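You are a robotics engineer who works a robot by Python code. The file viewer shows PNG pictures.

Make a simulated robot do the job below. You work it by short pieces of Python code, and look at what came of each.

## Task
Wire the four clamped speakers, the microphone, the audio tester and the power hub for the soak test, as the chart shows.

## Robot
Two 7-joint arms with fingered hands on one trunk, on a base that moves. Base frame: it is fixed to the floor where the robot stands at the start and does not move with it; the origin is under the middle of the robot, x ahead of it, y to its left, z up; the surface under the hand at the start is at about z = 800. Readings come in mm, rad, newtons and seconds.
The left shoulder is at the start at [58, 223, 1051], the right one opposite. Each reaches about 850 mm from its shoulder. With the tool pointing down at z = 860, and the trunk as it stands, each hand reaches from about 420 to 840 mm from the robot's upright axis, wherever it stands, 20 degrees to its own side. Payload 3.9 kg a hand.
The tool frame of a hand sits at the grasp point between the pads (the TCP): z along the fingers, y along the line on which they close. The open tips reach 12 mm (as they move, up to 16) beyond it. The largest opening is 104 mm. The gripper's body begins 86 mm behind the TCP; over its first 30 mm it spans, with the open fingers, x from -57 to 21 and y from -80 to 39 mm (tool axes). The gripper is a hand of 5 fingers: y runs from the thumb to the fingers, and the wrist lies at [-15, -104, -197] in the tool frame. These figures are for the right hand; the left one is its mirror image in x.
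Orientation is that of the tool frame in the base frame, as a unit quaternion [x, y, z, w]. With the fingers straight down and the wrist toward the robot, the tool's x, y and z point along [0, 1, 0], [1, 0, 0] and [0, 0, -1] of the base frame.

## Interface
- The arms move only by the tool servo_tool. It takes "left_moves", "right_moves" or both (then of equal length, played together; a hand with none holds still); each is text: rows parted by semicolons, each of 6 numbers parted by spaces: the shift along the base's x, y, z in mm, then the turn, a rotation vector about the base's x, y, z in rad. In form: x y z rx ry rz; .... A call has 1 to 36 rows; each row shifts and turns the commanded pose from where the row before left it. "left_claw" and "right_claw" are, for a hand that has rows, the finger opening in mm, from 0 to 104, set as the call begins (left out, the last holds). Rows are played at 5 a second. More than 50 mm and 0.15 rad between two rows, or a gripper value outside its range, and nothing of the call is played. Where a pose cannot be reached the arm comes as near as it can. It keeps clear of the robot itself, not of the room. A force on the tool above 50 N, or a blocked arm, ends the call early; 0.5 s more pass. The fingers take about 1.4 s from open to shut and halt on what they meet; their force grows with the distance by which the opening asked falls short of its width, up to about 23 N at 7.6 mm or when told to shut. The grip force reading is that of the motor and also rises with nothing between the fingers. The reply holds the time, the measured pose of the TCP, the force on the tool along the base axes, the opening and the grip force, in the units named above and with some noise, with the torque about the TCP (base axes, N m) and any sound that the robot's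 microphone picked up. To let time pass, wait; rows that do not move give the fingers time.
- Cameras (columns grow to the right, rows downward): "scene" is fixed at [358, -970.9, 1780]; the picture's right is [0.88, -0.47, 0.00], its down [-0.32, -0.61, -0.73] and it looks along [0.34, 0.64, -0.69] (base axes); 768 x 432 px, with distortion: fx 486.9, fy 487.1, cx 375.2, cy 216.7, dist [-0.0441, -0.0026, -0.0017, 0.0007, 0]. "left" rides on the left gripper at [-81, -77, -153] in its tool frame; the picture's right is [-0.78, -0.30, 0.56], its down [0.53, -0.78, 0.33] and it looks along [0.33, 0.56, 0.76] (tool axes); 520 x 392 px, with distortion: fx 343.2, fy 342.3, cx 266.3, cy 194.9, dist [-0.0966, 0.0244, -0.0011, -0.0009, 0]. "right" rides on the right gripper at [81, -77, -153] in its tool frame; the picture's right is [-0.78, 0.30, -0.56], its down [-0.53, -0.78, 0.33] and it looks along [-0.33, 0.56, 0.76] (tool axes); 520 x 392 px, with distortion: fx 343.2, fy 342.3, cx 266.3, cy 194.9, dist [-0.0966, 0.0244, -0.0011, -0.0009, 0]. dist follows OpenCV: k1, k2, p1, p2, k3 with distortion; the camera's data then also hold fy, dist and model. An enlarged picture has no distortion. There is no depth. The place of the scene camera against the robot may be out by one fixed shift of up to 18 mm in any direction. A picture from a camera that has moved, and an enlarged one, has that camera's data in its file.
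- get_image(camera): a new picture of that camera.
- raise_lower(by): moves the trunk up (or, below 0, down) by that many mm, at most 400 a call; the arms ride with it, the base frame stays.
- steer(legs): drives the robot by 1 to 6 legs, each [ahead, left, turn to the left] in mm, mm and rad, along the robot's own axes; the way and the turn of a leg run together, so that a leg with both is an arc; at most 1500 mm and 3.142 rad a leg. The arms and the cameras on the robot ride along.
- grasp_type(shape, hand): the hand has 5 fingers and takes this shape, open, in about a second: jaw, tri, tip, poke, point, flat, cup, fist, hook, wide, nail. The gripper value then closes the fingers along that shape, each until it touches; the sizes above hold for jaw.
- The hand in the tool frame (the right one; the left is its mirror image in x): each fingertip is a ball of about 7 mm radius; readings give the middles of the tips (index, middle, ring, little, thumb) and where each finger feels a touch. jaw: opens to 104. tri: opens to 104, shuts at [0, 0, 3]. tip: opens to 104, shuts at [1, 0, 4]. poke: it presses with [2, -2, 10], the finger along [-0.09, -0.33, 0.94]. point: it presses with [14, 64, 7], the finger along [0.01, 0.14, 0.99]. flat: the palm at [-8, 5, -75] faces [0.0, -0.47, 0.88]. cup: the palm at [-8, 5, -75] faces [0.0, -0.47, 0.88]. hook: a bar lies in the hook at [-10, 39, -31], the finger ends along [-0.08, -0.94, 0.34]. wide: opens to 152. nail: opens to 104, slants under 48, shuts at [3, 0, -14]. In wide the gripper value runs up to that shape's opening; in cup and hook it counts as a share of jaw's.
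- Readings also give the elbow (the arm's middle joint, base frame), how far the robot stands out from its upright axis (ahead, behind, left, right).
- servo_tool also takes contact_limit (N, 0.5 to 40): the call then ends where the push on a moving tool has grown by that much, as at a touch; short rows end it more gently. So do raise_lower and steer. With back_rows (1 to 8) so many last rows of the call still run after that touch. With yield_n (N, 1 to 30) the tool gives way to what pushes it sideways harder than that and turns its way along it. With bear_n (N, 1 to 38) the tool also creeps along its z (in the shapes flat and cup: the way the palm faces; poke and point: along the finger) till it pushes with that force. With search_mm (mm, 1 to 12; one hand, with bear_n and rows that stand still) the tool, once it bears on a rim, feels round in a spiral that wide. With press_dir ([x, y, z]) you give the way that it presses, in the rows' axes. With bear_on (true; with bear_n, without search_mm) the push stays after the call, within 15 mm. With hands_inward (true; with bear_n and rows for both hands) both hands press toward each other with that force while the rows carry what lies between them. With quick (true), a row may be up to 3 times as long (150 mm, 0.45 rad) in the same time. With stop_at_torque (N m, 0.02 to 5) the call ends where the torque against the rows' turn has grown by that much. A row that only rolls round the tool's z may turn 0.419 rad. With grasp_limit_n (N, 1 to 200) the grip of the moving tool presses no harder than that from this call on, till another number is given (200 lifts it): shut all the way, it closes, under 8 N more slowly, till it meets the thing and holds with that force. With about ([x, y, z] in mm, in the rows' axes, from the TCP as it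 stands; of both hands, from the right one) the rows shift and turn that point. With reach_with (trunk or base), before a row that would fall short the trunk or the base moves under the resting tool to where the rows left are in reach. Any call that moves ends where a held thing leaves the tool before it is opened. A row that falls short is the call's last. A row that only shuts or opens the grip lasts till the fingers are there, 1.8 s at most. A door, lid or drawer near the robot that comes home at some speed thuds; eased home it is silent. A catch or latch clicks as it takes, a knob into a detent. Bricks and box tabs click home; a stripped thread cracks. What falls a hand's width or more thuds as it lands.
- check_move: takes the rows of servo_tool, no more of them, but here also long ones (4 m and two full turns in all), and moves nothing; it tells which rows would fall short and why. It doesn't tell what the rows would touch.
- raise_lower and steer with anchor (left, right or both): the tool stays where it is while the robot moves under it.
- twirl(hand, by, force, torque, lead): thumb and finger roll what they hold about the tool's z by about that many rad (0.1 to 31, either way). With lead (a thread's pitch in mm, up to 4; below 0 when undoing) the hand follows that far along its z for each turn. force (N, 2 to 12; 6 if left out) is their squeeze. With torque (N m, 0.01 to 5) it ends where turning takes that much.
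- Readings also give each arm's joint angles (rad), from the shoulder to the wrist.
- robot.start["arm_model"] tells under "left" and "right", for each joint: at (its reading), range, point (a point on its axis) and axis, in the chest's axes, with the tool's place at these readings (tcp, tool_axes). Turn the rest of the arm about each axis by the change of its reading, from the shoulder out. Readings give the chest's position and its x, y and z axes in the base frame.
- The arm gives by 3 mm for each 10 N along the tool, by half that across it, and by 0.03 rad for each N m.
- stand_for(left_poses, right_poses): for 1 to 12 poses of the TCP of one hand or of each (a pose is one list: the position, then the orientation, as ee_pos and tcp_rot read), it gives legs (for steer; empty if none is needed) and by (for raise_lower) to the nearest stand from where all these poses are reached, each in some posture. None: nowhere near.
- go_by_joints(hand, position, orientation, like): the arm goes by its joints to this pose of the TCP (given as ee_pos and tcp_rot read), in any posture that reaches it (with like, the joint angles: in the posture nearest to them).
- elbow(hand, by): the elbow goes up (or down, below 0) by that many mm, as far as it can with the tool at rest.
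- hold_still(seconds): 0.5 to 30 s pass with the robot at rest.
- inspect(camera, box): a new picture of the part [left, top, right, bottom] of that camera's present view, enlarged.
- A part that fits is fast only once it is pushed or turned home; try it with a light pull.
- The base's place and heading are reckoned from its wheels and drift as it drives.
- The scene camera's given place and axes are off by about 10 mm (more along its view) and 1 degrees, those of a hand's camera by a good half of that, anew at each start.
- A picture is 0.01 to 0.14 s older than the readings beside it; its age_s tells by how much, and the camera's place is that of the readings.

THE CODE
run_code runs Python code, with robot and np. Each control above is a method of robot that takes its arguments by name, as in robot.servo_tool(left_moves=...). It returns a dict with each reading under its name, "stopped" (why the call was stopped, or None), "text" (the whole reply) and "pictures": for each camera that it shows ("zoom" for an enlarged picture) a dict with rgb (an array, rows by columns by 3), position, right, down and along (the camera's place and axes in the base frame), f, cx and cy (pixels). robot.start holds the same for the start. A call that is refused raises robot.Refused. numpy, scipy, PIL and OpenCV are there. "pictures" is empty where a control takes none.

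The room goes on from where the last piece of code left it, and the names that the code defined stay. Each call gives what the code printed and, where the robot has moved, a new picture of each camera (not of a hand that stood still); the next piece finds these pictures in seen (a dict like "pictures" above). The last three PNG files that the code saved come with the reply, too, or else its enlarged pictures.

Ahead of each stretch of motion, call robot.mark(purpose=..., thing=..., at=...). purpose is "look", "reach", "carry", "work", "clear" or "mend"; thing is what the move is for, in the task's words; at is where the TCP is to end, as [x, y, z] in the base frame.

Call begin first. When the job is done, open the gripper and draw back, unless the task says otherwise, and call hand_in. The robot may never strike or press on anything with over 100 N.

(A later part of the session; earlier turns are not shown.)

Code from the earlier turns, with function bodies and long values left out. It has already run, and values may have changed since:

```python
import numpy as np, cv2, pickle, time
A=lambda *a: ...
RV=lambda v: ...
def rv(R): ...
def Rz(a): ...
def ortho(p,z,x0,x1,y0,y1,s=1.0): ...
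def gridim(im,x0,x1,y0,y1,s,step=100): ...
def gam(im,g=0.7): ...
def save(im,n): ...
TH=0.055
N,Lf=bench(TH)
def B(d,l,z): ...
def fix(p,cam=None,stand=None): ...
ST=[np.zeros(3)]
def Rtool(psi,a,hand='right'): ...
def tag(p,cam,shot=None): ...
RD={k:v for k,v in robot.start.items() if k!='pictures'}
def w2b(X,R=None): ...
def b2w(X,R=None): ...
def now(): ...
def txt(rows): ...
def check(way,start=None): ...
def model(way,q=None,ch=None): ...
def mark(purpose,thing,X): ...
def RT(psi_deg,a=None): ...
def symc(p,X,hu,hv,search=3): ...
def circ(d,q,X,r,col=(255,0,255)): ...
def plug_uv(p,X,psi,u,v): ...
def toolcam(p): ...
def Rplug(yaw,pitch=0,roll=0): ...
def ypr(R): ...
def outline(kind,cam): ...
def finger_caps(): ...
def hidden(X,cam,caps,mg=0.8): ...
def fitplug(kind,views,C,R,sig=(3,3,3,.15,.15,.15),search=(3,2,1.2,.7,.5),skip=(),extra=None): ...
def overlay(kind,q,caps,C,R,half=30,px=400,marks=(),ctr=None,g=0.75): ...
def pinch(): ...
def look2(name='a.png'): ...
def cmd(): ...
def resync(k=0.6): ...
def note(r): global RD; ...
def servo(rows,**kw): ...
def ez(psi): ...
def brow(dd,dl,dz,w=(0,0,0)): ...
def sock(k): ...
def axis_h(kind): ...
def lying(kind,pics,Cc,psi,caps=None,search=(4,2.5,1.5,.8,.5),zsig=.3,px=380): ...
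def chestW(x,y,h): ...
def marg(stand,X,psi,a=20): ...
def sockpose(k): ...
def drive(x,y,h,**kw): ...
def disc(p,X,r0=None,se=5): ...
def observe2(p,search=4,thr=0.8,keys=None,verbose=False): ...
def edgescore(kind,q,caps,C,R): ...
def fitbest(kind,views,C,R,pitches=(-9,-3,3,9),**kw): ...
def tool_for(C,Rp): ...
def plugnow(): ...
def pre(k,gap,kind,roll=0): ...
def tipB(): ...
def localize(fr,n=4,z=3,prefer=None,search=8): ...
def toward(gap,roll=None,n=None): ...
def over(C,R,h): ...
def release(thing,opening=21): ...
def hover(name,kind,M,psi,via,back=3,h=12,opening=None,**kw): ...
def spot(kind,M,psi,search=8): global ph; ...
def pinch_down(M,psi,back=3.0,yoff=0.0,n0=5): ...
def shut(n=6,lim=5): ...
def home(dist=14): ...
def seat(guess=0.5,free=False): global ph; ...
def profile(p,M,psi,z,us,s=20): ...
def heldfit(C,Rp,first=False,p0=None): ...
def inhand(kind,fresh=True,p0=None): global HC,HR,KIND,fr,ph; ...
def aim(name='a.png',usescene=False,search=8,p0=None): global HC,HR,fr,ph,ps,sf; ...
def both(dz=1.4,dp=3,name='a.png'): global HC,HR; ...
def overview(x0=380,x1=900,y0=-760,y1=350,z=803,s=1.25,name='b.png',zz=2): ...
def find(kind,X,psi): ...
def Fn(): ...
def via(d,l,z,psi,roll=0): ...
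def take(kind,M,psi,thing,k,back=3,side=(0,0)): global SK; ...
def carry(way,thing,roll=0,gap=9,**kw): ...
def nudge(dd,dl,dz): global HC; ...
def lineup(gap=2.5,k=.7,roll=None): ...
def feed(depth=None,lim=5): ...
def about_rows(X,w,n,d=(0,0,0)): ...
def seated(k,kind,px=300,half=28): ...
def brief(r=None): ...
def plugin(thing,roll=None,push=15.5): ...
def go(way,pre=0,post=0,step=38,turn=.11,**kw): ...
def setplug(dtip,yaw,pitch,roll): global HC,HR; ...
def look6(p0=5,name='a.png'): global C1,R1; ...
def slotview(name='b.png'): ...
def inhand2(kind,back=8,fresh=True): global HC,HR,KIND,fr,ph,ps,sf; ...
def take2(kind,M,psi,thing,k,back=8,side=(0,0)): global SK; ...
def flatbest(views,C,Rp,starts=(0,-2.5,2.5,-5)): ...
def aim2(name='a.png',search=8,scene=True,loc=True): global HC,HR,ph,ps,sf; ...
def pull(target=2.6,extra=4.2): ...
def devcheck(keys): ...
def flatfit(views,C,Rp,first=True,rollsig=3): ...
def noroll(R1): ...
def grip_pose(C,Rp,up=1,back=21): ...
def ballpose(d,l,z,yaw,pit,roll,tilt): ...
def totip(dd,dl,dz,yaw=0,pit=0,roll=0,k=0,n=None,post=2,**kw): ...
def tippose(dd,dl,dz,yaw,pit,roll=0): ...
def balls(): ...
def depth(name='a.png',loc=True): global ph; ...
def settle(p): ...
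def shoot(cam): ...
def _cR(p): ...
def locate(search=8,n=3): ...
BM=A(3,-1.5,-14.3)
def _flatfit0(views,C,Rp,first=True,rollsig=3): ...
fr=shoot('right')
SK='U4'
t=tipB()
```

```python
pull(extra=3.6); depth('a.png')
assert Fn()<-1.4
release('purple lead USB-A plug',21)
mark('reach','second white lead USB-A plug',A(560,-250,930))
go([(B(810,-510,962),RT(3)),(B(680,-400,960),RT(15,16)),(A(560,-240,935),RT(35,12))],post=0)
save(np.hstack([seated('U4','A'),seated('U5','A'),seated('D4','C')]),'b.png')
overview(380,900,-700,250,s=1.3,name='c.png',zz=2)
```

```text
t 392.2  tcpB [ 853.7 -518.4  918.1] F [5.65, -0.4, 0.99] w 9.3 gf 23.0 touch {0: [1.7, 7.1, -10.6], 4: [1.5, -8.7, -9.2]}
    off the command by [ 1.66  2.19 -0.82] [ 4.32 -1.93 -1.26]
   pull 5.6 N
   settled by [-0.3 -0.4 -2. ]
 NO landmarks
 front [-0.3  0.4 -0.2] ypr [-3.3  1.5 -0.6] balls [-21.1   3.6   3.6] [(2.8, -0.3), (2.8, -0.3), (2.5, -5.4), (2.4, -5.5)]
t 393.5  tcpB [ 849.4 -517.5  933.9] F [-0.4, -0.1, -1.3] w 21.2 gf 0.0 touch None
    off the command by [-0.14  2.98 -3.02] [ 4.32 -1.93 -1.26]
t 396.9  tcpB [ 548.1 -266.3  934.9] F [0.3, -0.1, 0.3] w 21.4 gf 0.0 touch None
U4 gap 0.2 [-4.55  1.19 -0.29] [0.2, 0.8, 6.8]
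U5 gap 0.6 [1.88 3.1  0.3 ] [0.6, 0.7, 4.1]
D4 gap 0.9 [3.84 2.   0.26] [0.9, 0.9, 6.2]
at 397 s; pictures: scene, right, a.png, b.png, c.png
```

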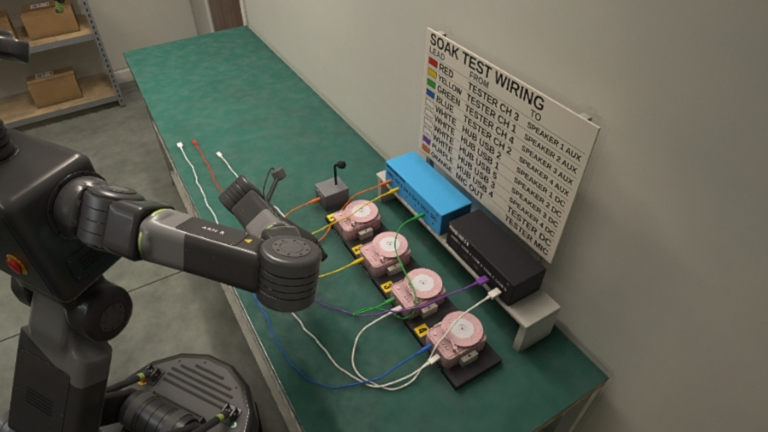

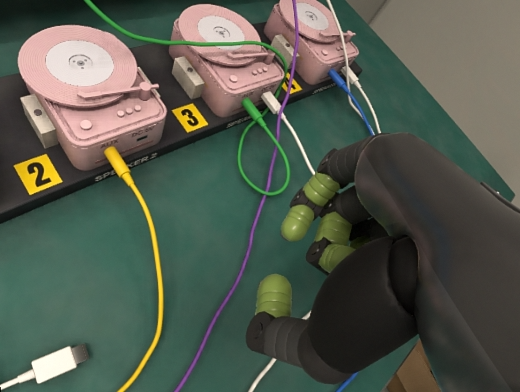

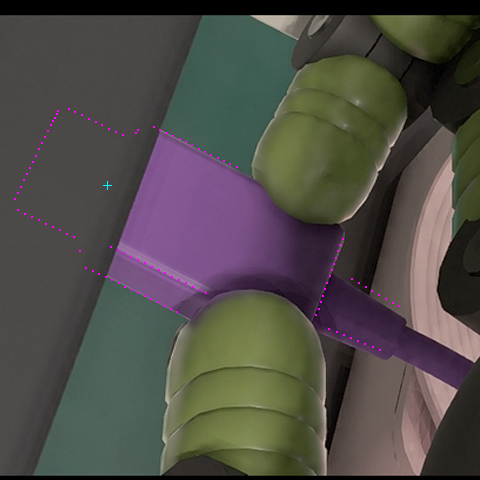

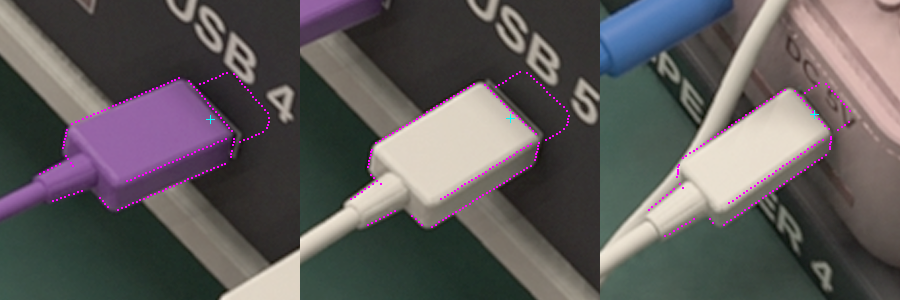

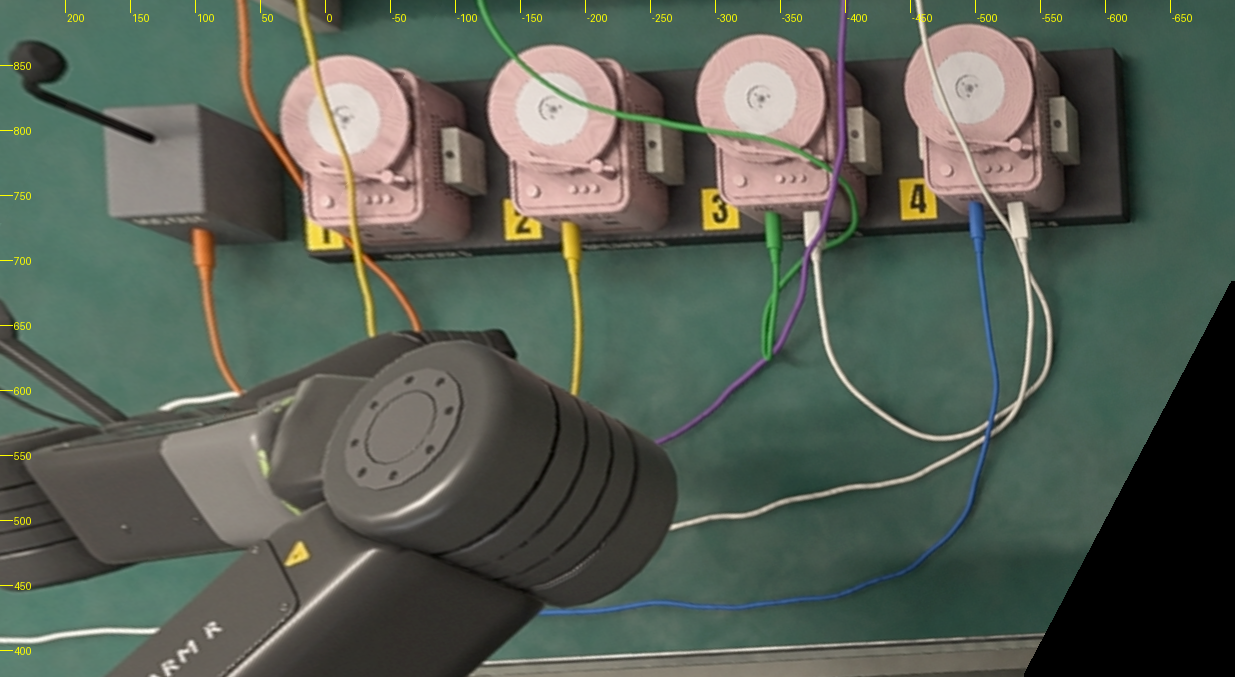

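```python
locate(n=3)
mark('reach','second white lead USB-A plug',A(600,-300,935))
r=drive(94,-335,1.05); locate(search=16,n=4); print(RD['robot x, y, heading'],RD['stands out'],RD['right_joint angles'])
overview(380,900,-450,250,s=1.5,name='c.png',zz=2.5)
```

```text
settled by [ 0.2  0.6 -1.3]
 landmarks ['dsc2', 'dsc3', 'dsc4', 'f21', 'f30', 'f40', 'k2', 'k3', 'k4', 'l2', 'l3', 'oA4', 'oD2', 's2D', 'sp2', 'sp3', 'sp4'] (0.68, ['oA4']) ex [-0.2 -0.1  0.2 -0.2  1.8  0.3] st [-5.04 -0.13 16.24]
base [ 100.8  -334.6     1.04] None
t 399.2  tcpB [ 588.3 -326.9  935.5] F [0.1, 0.1, -0.5] w 21.4 gf 0.1 touch None
   settled by [ 0.  -1.1 -1.8]
 landmarks ['dsc2', 'dsc3', 'dsc4', 'f21', 'f30', 'k2', 'k3', 'l2', 'l3', 'oD2', 's2D', 'sp2', 'sp3', 'sp4'] (0.57, ['oA3']) ex [ 0.  -0.  -0.1  0.2 -1.   0.6] st [-7.79  1.45 18.2 ]
[100.8, -334.6, 1.04] [468.0, 350.0, 484.0, 618.0] [0.92, 1.499, -1.286, 2.454, -2.386, 1.834, -0.485]
at 399 s; pictures: scene, right, left, c.png
```

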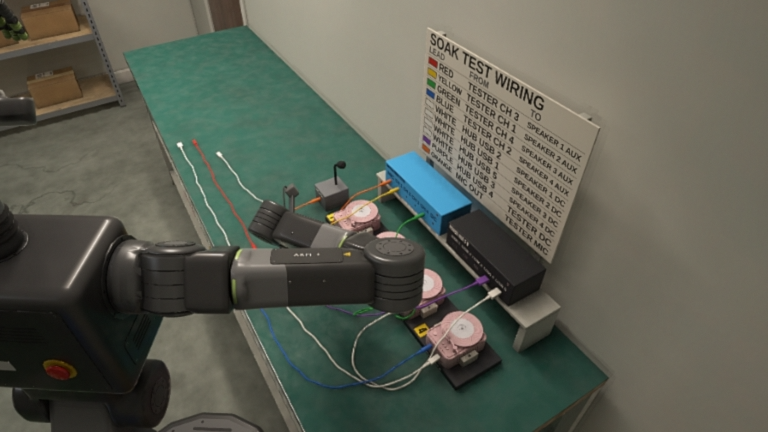

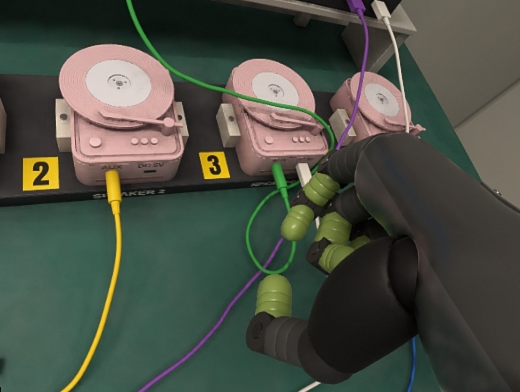

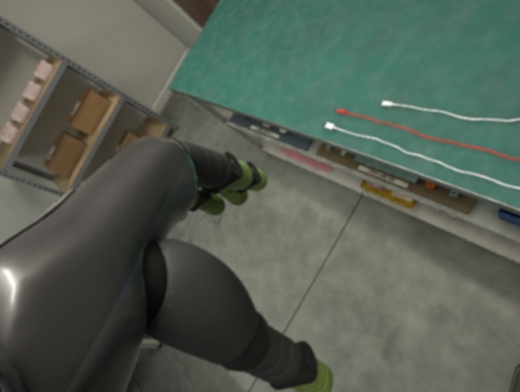

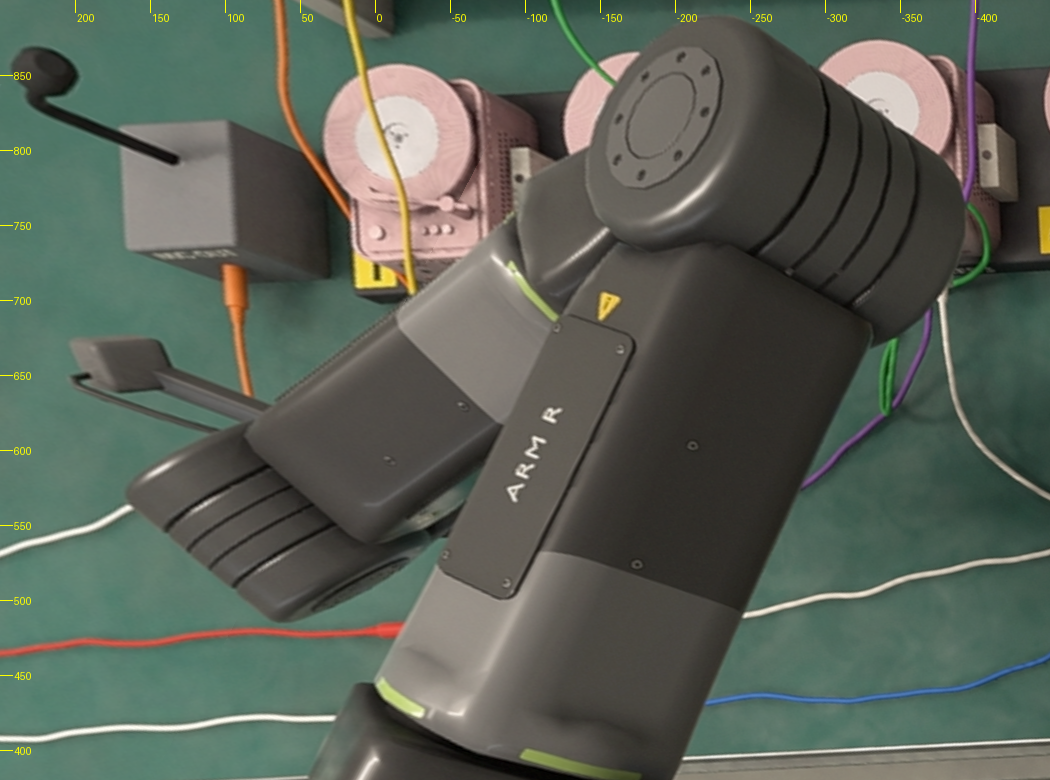

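```python
M=A(457.5,-89,803.8); psi=101
for tl in (20,16,12):
    TILT=np.radians(tl); R=RT(psi); Cg=M-ez(psi)*8; HR=Rtool(0,TILT).T; HC=BM+HR@A(21,0,-4.6); KIND='A'
    way=[(A(540,-170,900),RT(80)),(over(Cg,R,45),R),(over(Cg,R,0),R)]
    way2=[via(470,-125,850,92),via(570,-270,890,45),via(660,-400,930,8),via(770,-470,945,3),pre('U3',9,'A'),pre('U3',-22,'A')]
    print(tl,check(way+way2,cmd()).split('\nright fingertips')[0][:250])
    if tl==16: model(way+way2)
```

```text
20 every row is in reach
16 every row is in reach
   [ 540. -170.  900.] [ 1.35  1.1  -1.85  2.36 -2.55  1.74 -0.47] err 0.0 margin 0.16 elbow [ 623. -445. 1171.]
   [459. -95. 839.] [ 1.35  0.77 -2.05  2.2  -2.71  1.58 -0.48] err 0.0 margin 0.15 elbow [ 605. -343. 1148.]
   [459. -95. 794.] [ 1.26  0.73 -2.09  2.1  -2.79  1.52 -0.44] err 0.0 margin 0.07 elbow [ 597. -337. 1124.]
   [ 478. -121.  840.] [ 1.37  0.81 -2.08  2.23 -2.66  1.64 -0.36] err 0.0 margin 0.20 elbow [ 609. -354. 1153.]
   [ 570. -256.  880.] [ 1.42  1.15 -2.    2.31 -2.29  1.86  0.07] err 0.0 margin 0.15 elbow [ 624. -461. 1181.]
   [ 660. -371.  920.] [ 1.22  1.52 -1.58  2.15 -2.04  1.92  0.09] err 0.0 margin 0.09 elbow [ 596. -576. 1201.]
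   [ 773. -433.  935.] [ 0.82  1.65 -1.15  1.8  -2.06  1.75 -0.26] err 0.0 margin 0.26 elbow [ 581. -605. 1225.]
   [ 857. -439.  917.] [ 0.84  1.5  -1.13  1.41 -2.15  1.66 -0.51] err 0.0 margin 0.35 elbow [ 596. -574. 1193.]
   [ 888. -438.  917.] [ 1.09  1.44 -1.36  1.24 -2.16  1.62 -0.6 ] err 0.0 margin 0.39 elbow [ 604. -553. 1188.]
12 every row is in reach
at 399 s; pictures: scene
```

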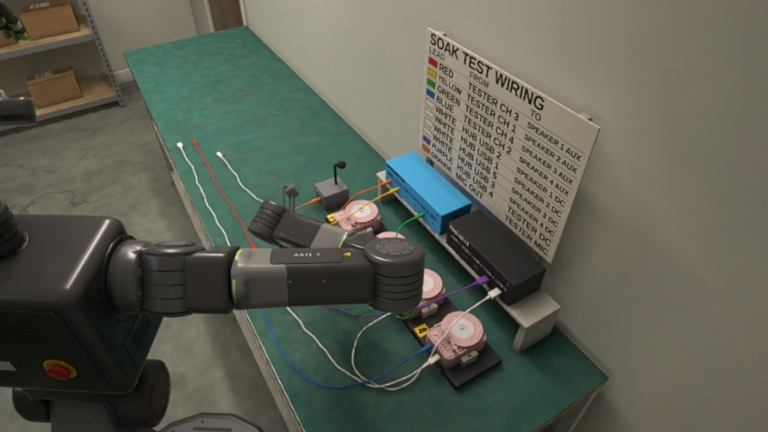

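```python
TILT=np.radians(18)
hover('second white lead USB-A plug','A',M,psi,[(A(540,-170,900),RT(80))],back=5,h=13,opening=21)
M,psi=spot('A',M,psi); print(RD['right_joint angles'])
im=ortho(fix(fr),803,390,620,-200,10,3); gridim(gam(im,.7),390,620,-200,10,3,20).save('c.png')
```

```text
t 402.0  tcpB [ 452.2 -113.3  805.7] F [1.0, 0.9, 0.5] w 21.4 gf 0.0 touch None
   settled by [-0.6 -0.9 -0.2]
 landmarks ['f11', 'f20', 'l2', 'oD1', 's1D'] (0.37, []) ex [-0.1 -0.1  0.4  0.3 -1.1 -0.2] st [-7.58  1.38 18.55]
lying A mid [458.25 -93.16 803.3 ] B [ 452.99 -116.08  803.3 ] ypr [101.88   1.03  -2.71] {'sd': array([0.13, 0.07, 0.27, 0.73, 0.94, 0.4 ]), 'n': array([124]), 'med': 0.67}
[1.136, 0.791, -1.913, 2.135, -2.868, 1.567, -0.534]
at 402 s; pictures: scene, right, left, a.png, c.png
```

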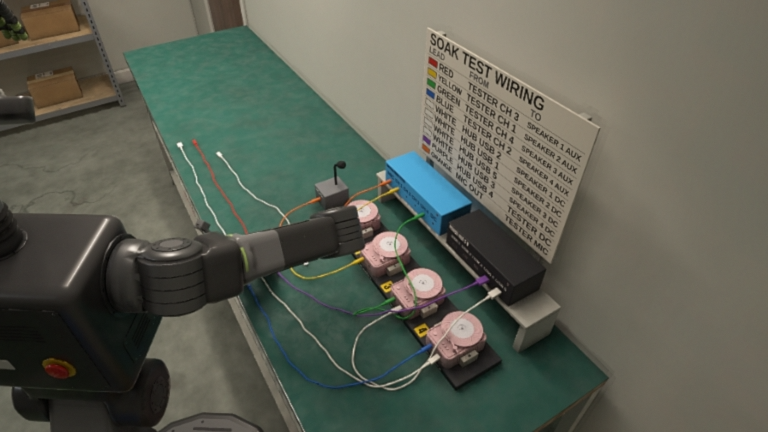

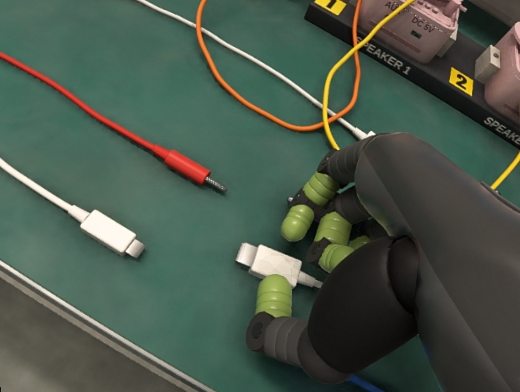

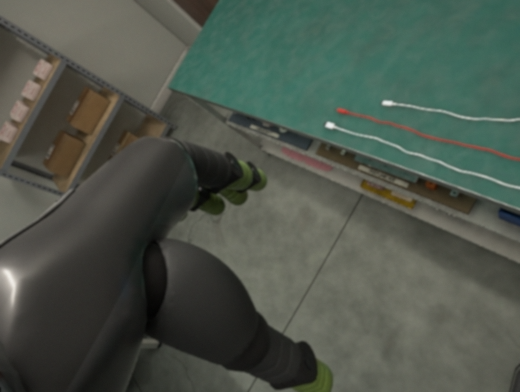

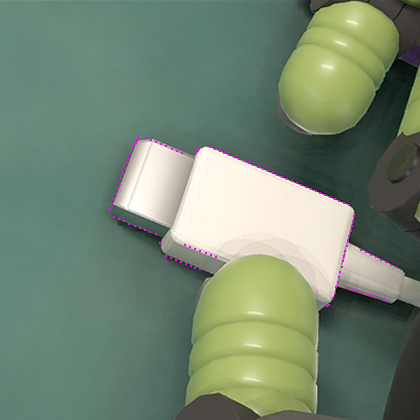

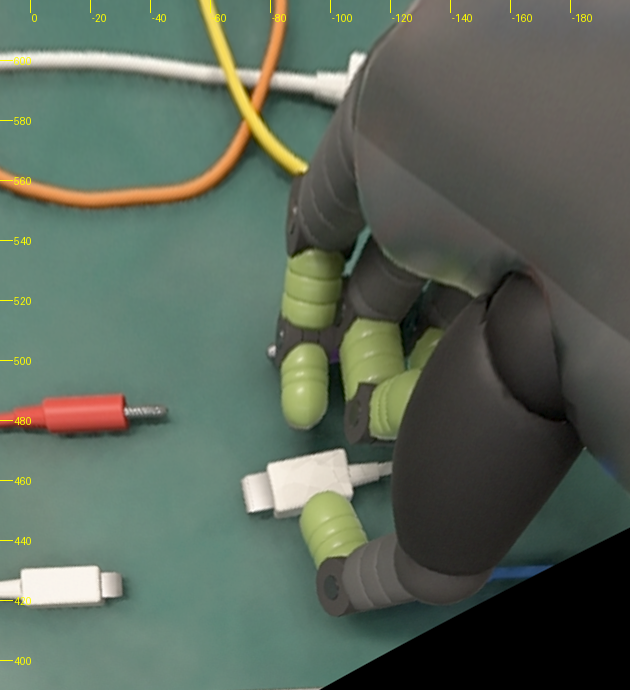

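```python
pinch_down(M,psi-2,6,n0=4); r=shut(7); SK='U3'; print(RD['right_joint angles'])
assert r['right_finger_force']>3 and r.get('right_touch'),'no hold'
mark('carry','second white lead USB-A plug',sock(SK)-N*40)
r=servo([brow(0,0,5),brow(1,0,8),brow(3,-2,9),brow(5,-4,8)],right_claw=0,grasp_limit_n=9)
save(inhand2('A',6),'b.png')
```

```text
t 403.6  tcpB [ 453.5 -118.   794.4] F [-0.32, 1.05, 2.67] w 22.0 gf 0.1 touch {4: [-3.2, -35.3, -11.9]}
    pinch off target [ 2.08 -0.2  -0.07]
t 405.8  tcpB [ 453.9 -118.4  794.1] F [-0.24, 0.34, 2.53] w 11.4 gf 5.0 touch {0: [0.2, 7.3, -11.0], 4: [2.2, -12.0, -12.7]}
    [2.8, 13.9, -12.6] [4.1, -14.5, -14.8]
[1.148, 0.784, -1.97, 2.117, -2.876, 1.548, -0.485]
t 407.2  tcpB [ 463.  -125.5  821.4] F [-0.2, -0.4, -0.1] w 10.8 gf 3.8 touch {0: [2.4, 6.8, -11.0], 4: [3.2, -8.9, -12.9]}
in hand [19.82 -0.35 -3.17] [ 0.67 -1.42 -4.98] balls [-19.38   0.75   5.26] [111] 0.3
at 407 s; pictures: scene, right, b.png
```

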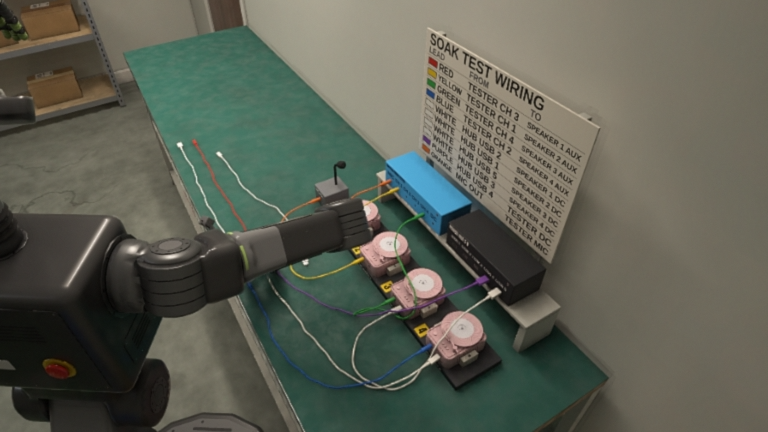

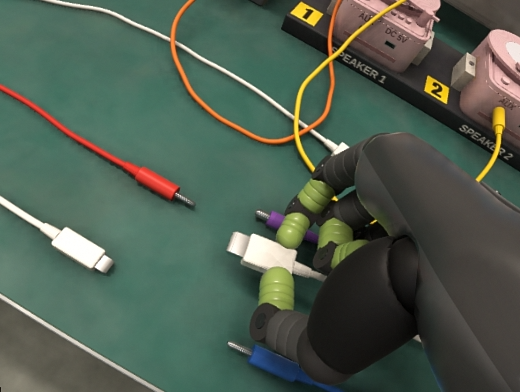

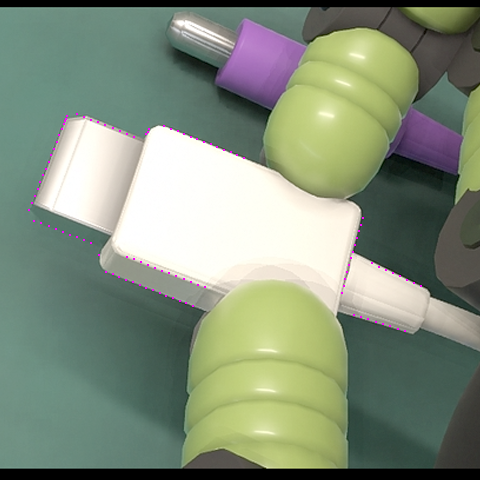

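```python
HR=HR@RV([np.radians(2.3),0,0])
way=[via(495,-165,862,70),via(570,-300,892,25),via(670,-440,935,5),via(770,-478,944,3),tool_for(sock(SK)-N*(9+9.5+16),Rplug(TH)),pre(SK,9,'A')]
t=check(way+[pre(SK,-22,KIND)],cmd()).split('\nright fingertips')[0]; assert t.startswith('every'),t
mark('carry','second white lead USB-A plug',way[-1][0]); r=go(way,step=34,turn=.1,post=2)
if not r['stopped']: aim2(scene=False); slotview()
```

```text
t 413.4  tcpB [ 836.1 -481.2  916.2] F [0.3, 0.09, -0.06] w 9.9 gf 4.0 touch {0: [2.0, 7.3, -10.2], 4: [2.4, -8.4, -12.3]}
   settled by [ 0.  -0.9  0.5]
 NO landmarks
 1 cam: tip [-8.99 -1.73 -1.47] ypr [-1.08 -1.01 -3.1 ] balls [-19.89   0.15   5.45] [121] 0.34
 in hand [19.73 -0.59 -2.27] [-0.64 -2.5  -5.72] cmd-meas [0.18 1.89 0.48]
at 413 s; pictures: scene, right, a.png, b.png
```

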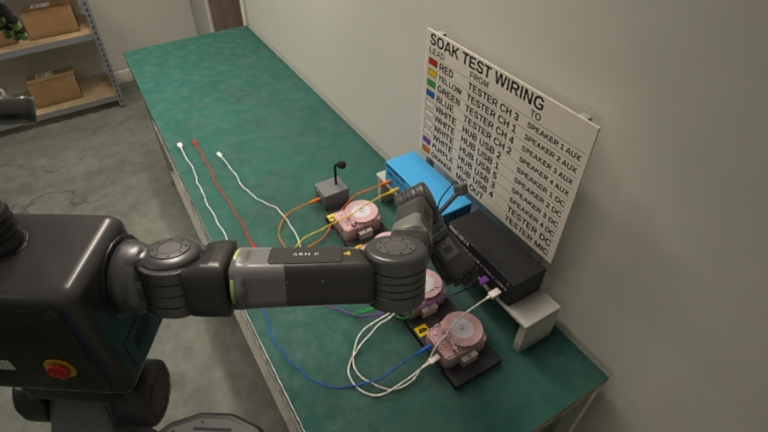

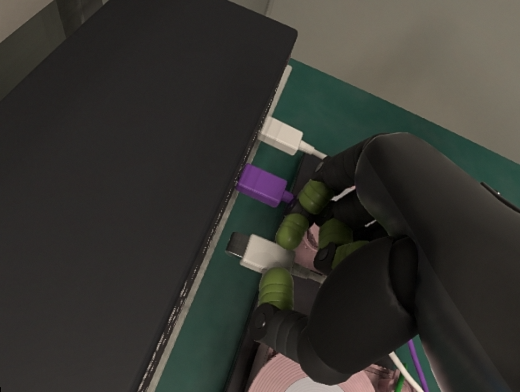

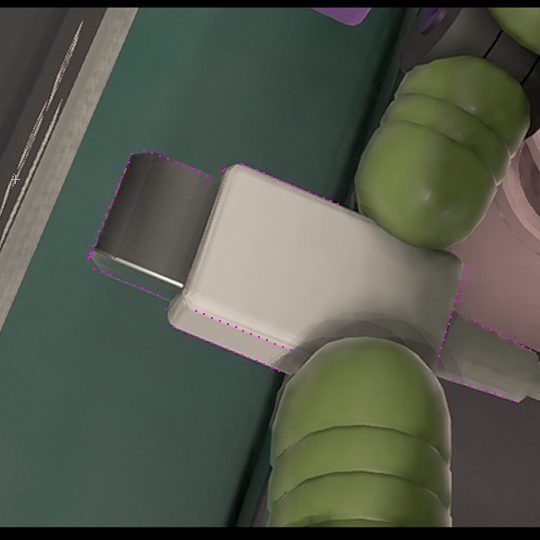

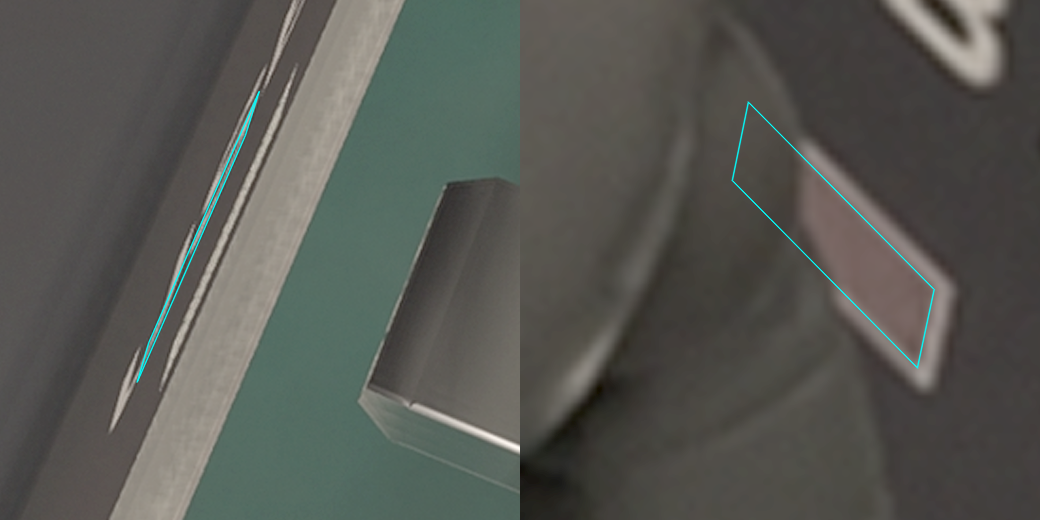

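```python
mark('work','second white lead USB-A plug into hub USB 3',pre(SK,-9.5,'A')[0])
src='''
def approach(dd,dl,dz,yaw=0,pit=0,roll=0,k=.6,last=2.0):
    """to the given tip place, the last stretch straight ahead"""
    T,Rt=tippose(dd-last,dl,dz,yaw,pit,roll); P,R=now(); Qs=Rz(ST[-1][2]).T; d=Qs@(T-P-k*(cmd()[0]-P)); w=Qs@rv(Rt@R.T)
    n=max(1,int(np.ceil(np.linalg.norm(w)/.05)),int(np.ceil(np.linalg.norm(d)/5)))
    return servo(np.vstack([np.tile(np.r_[d,w]/n,(n,1)),[brow(last,0,0)],np.zeros((1,6))]))
'''
open('lib11.py','a').write(src); exec(src)
approach(-3.5,-.9,-.3,0,0,-1); aim2(scene=False)
```

```text
t 414.2  tcpB [ 842.  -480.7  918.7] F [-0.1, 0.4, 0.1] w 9.9 gf 4.1 touch {0: [2.8, 7.5, -9.9], 4: [1.6, -9.5, -12.6]}
   settled by [-0.3 -1.1 -1.9]
 NO landmarks
 1 cam: tip [-3.17 -0.83  0.89] ypr [ 0.37  2.13 -0.74] balls [-20.04  -0.09   4.82] [122] 0.52
 in hand [20.5  -1.19 -3.42] [ 0.23 -0.38 -5.69] cmd-meas [0.07 1.1  0.74]
at 414 s; pictures: scene, right, a.png
```

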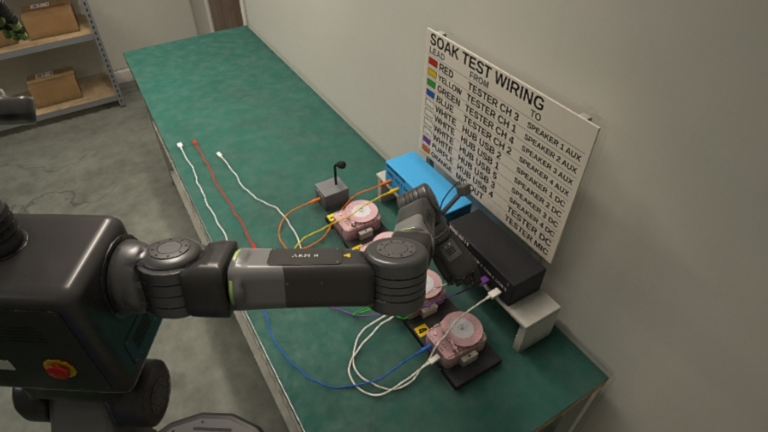

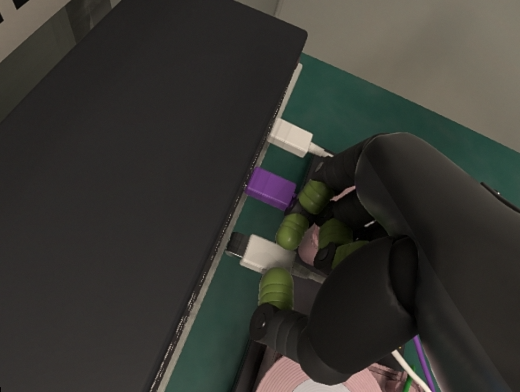

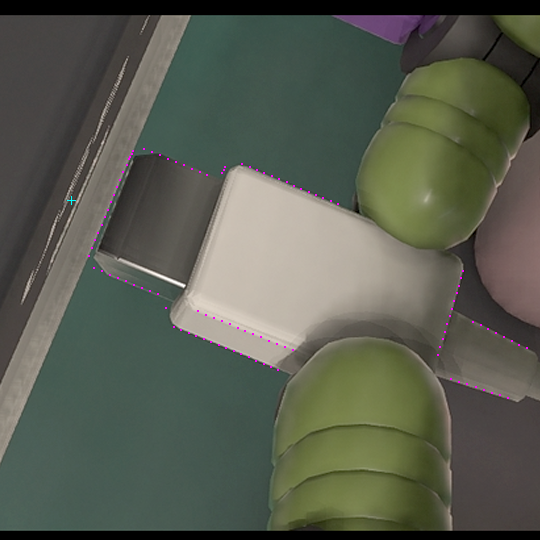

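```python
r=servo([brow(2,.1,0)]+[brow(2,0,0)]*5,contact_limit=4); aim2(scene=False); t=tipB()
if t[0]>2:
    d=9.5-t[0]+7; r=servo([brow(2,.3,0)]+[brow((d-2)/4,.4,0)]*4+[np.zeros(6)]*2,right_claw=0,grasp_limit_n=200); depth('b.png')
```

```text
t 415.4 STOP stopped in row 3 (right hand): the force tcpB [ 843.6 -481.   917.5] F [-1.1, 0.2, 1.0] w 10.0 gf 7.5 touch {0: [0.8, 6.7, -9.0], 4: [1.1, -9.1, -11.3]}
   settled by [-1.2  0.2 -0.3]
 NO landmarks
 1 cam: tip [-3.04 -1.02 -0.74] ypr [-1.56 -0.71 -0.92] balls [-19.83   0.08   5.37] [121] 0.31
 in hand [19.56 -0.25 -2.21] [-1.84 -3.07 -5.86] cmd-meas [ 1.24 -0.21  0.3 ]
at 415 s; pictures: scene, a.png
```

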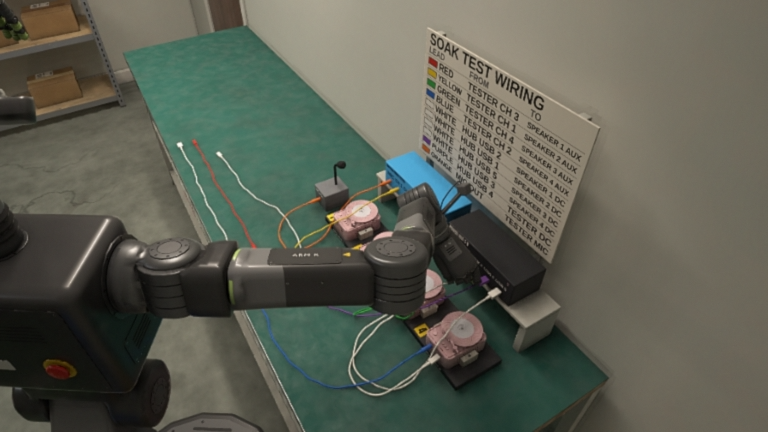

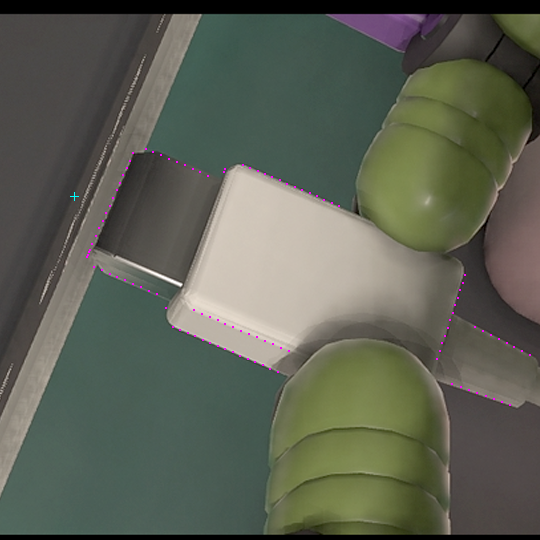

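```python
C,Rp=plugnow(); resync(0)
rows=about_rows(C,N*np.radians(-3.2),1,B(-1.5,.2,.4))
r=servo(np.vstack([rows,[brow(2,0,0)]*6]),contact_limit=5); aim2(scene=False); t=tipB()
```

```text
t 417.5 STOP stopped in row 7 (right hand): the force tcpB [ 850.7 -482.1  919.2] F [-1.4, -1.3, 0.9] w 9.8 gf 9.6 touch {0: [0.6, 7.5, -7.6], 4: [-0.9, -8.9, -8.7]}
   settled by [ 0.1 -1.7  0.5]
 NO landmarks
 1 cam: tip [ 3.34 -0.97  2.04] ypr [ 3.68  0.31 -3.99] balls [-17.7    0.06   5.53] [86] 0.71
 in hand [17.71 -1.88 -3.02] [ 3.19 -2.23 -5.5 ] cmd-meas [ 0.76  2.44 -1.  ]
at 417 s; pictures: scene, right, a.png
```

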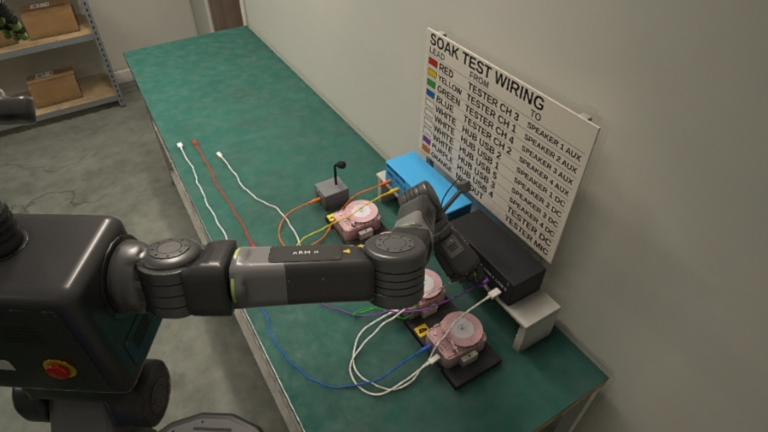

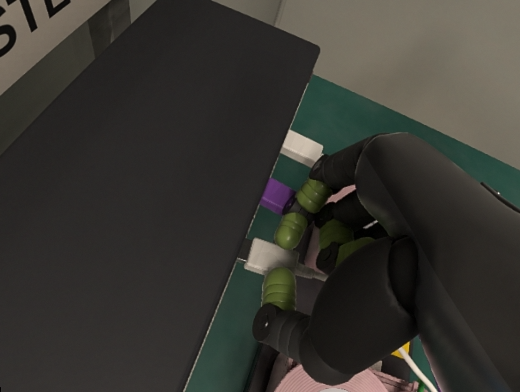

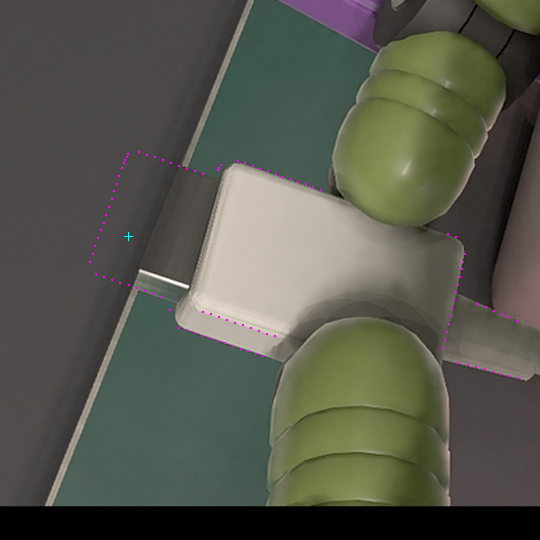

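```python
r=servo([brow(1.5,.8,-.7)]+[brow(2.9,.4,-.1)]*4+[np.zeros(6)]*2,right_claw=0,grasp_limit_n=200); depth('b.png')
```

```text
t 419.0  tcpB [ 858.3 -479.9  918.5] F [-13.39, -0.85, 2.83] w 9.2 gf 23.3 touch {0: [-1.6, 6.9, -6.8], 4: [-1.8, -9.3, -8.3]}
    heard: snap
    off the command by [-6.26 -1.09  0.94] [ 0.67  2.04 -3.9 ]
   settled by [-1.5  0.4  0.2]
 NO landmarks
 front [-5.4  1.4  0.1] ypr [ 1.2 -6.4 -4.1] balls [-17.8   2.1   6.5] [(2.7, -5.4), (2.7, -5.4), (2.1, -0.8), (2.1, -0.8)]
at 419 s; pictures: scene, right, left, b.png
```

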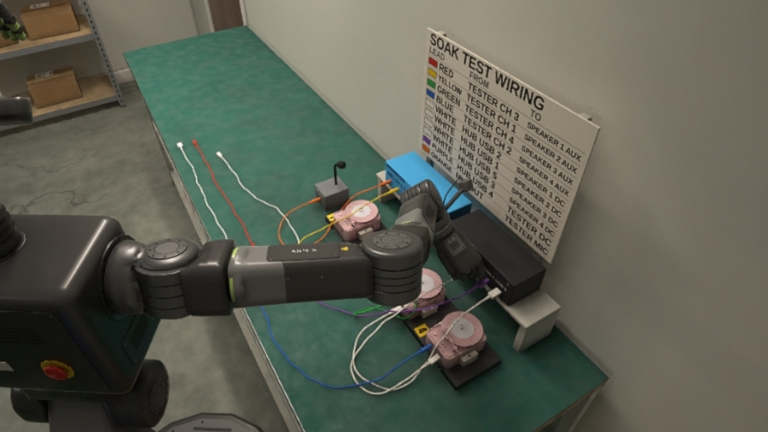

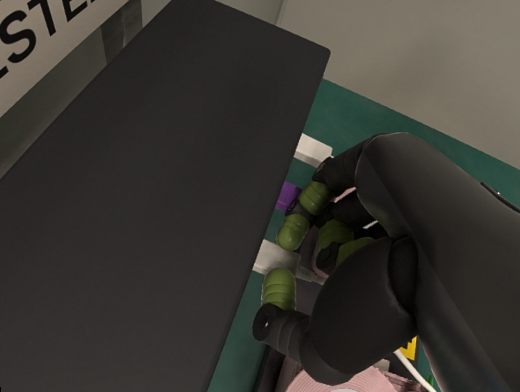

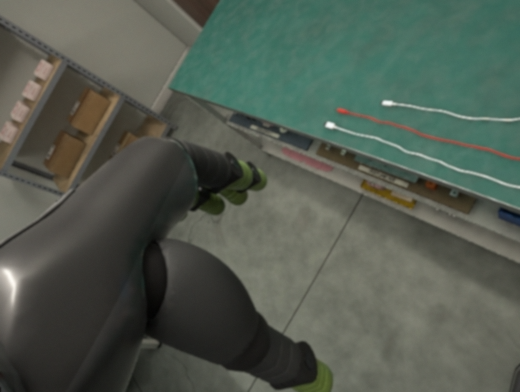

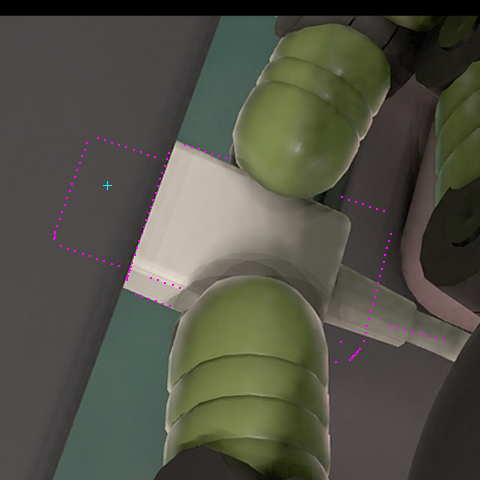

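```python
pull(extra=2.8); assert Fn()<-1.4
M,psi,im=find('A',(588,-119),-95); save(im,'b.png')
```

```text
t 420.3  tcpB [ 855.7 -479.4  917.4] F [3.31, 0.01, 2.59] w 8.3 gf 22.8 touch {0: [-0.3, 7.8, -7.8], 4: [0.6, -8.3, -7.8]}
   pull 3.3 N
lying A mid [ 588.76 -103.94  803.32] B [ 582.79 -133.41  803.32] ypr [-99.72   2.17   0.16] {'sd': array([0.23, 0.38, 0.3 , 1.08, 0.75, 0.53]), 'n': array([47]), 'med': 0.59}
at 420 s; pictures: scene, left, b.png
```

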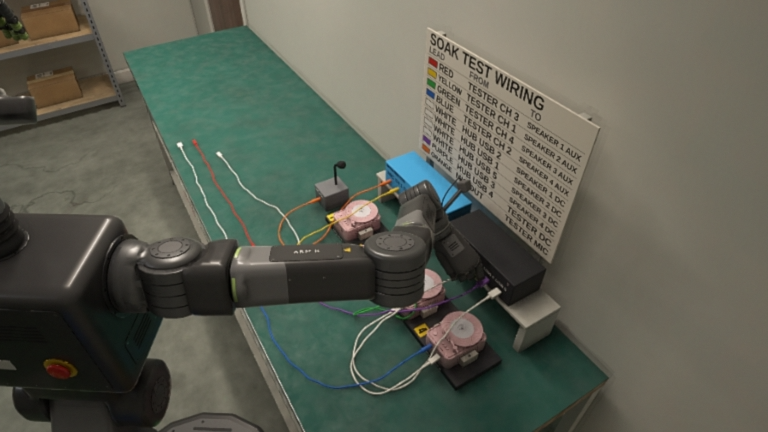

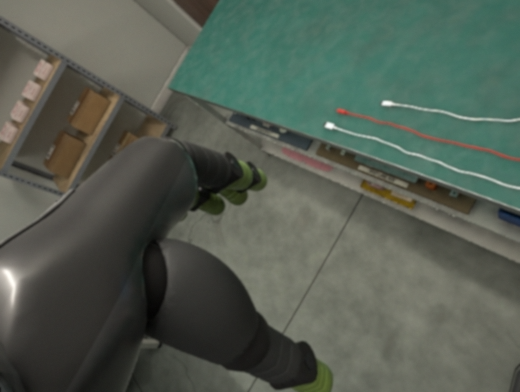

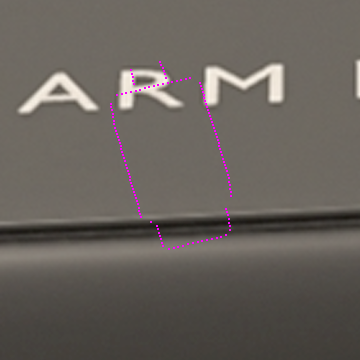

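```python
M=A(588,-119,803.8); psi=-95; T0=TILT; HC0,HR0=HC,HR
TILT=np.radians(13); R=RT(psi); Cg=M-ez(psi)*7; HR=Rtool(0,TILT).T; HC=BM+HR@A(21,0,-4.6)
wayA=[(B(815,-470,962),RT(3,17)),(B(690,-350,950),RT(-30,14)),(A(595,-175,880),RT(-85))]
way=wayA+[(over(Cg,R,45),R),(over(Cg,R,0),R)]
way2=[via(575,-175,835,-92),via(540,-400,862,-88),via(500,-720,870,-80),via(590,-640,925,-20),via(700,-440,945,0),via(790,-401,935,3),pre('U1',28,'A'),pre('U1',-22,'A')]
o=model(way+way2); print(check(way+way2,cmd()).split('\nright fingertips')[0][:250])
mic=B(768,-16,963)
for x in o[2:6]: print('wrist',b2w(x[3][5]).round(),np.linalg.norm(b2w(x[3][5])-mic).round())
TILT=T0; HC,HR=HC0,HR0
```

```text
[ 838. -428.  962.] [ 1.14  1.56 -1.33  1.56 -2.14  1.78 -0.48] err 0.0 margin 0.22 elbow [ 592. -586. 1209.]
   [ 707. -315.  950.] [ 1.67  1.24 -1.93  1.56 -1.54  1.98  0.4 ] err 0.0 margin 0.02 elbow [ 623. -487. 1218.]
   [ 595. -175.  880.] [ 1.38  0.96 -1.72  1.27 -1.03  1.63  1.29] err 0.0 margin 0.38 elbow [ 621. -397. 1170.]
   [ 588. -113.  839.] [ 1.27  0.76 -1.63  0.99 -1.02  1.57  1.35] err 0.0 margin 0.44 elbow [ 602. -342. 1135.]
   [ 588. -113.  794.] [ 1.17  0.69 -1.59  0.86 -1.06  1.54  1.27] err 0.0 margin 0.46 elbow [ 589. -329. 1108.]
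   [ 582. -125.  825.] [ 1.23  0.78 -1.62  1.03 -1.06  1.56  1.32] err 0.0 margin 0.45 elbow [ 603. -349. 1128.]
   [ 557. -352.  852.] [ 0.96  1.46 -1.46  1.8  -1.17  1.46  1.29] err 0.0 margin 0.55 elbow [ 601. -563. 1184.]
   [ 530. -674.  860.] [ 0.27  2.04 -1.66  1.9  -1.01  0.9   0.34] err 0.0 margin 0.52 elbow [ 540. -622. 1341.]
   [ 601. -604.  915.] [ 0.07  2.2  -1.25  2.25 -1.78  1.    0.29] err 0.0 margin 0.26 elbow [ 535. -583. 1391.]
   [ 701. -406.  935.] [-0.42  2.06 -0.26  1.99 -1.64  1.39  0.07] err 0.0 margin 0.51 elbow [ 591. -518. 1342.]
   [ 789. -363.  925.] [-0.77  2.13  0.01  1.6  -1.54  1.31 -0.19] err 0.0 margin 0.38 elbow [ 608. -462. 1323.]
   [ 833. -361.  917.] [-0.93  2.17  0.07  1.38 -1.45  1.26 -0.34] err 0.0 margin 0.22 elbow [ 614. -437. 1307.]
   [ 883. -358.  917.] [-1.1   2.22  0.11  1.09 -1.31  1.21 -0.54] err 0.0 margin 0.05 elbow [ 618. -407. 1285.]
every row is in reach
wrist [ 694. -107. 1069.] 183.0
wrist [ 697.  -63. 1027.] 128.0
wrist [697. -63. 982.] 113.0
wrist [ 689.  -70. 1014.] 132.0
at 420 s; pictures: scene
```

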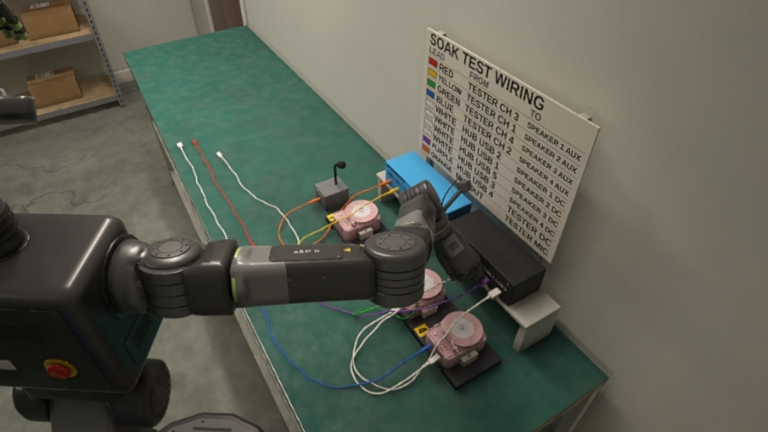

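```python
release('second white lead USB-A plug',21); TILT=np.radians(13)
wayA=[(B(810,-472,958),RT(3,17)),(B(680,-375,930),RT(-30,12)),(A(595,-185,875),RT(-85))]
hover('third white lead USB-A plug','A',M,psi,wayA,back=7,h=11,opening=24)
M,psi=spot('A',M,psi)
save(np.hstack([seated('U3','A'),seated('U4','A'),seated('U5','A')]),'b.png')
```

```text
t 421.6  tcpB [ 849.1 -480.   935.8] F [-0.2, -0.3, -0.3] w 22.4 gf 0.2 touch None
t 426.7  tcpB [ 578.6 -141.6  803.6] F [1.2, -0.6, -0.4] w 24.3 gf 0.2 touch None
    off the command by [-3.01  0.43 -0.98] [ 1.08 -2.23 -0.76]
   settled by [ 0.4 -1.1 -0.3]
 NO landmarks
lying A mid [ 586.42 -116.89  803.46] B [ 579.81 -146.22  803.46] ypr [-98.6    0.9   -3.09] {'sd': array([0.13, 0.09, 0.27, 0.59, 0.89, 0.4 ]), 'n': array([141]), 'med': 0.57}
U3 gap 1.1 [-2.4   1.94  0.44] [1.1, 1.1, 5.8]
U4 gap -0.8 [ 4.45 -1.33  0.4 ] [-0.8, 1.0, 10.3]
U5 gap 0.6 [1.77 2.89 0.28] [0.6, 0.6, 5.2]
at 427 s; pictures: scene, right, a.png, b.png
```

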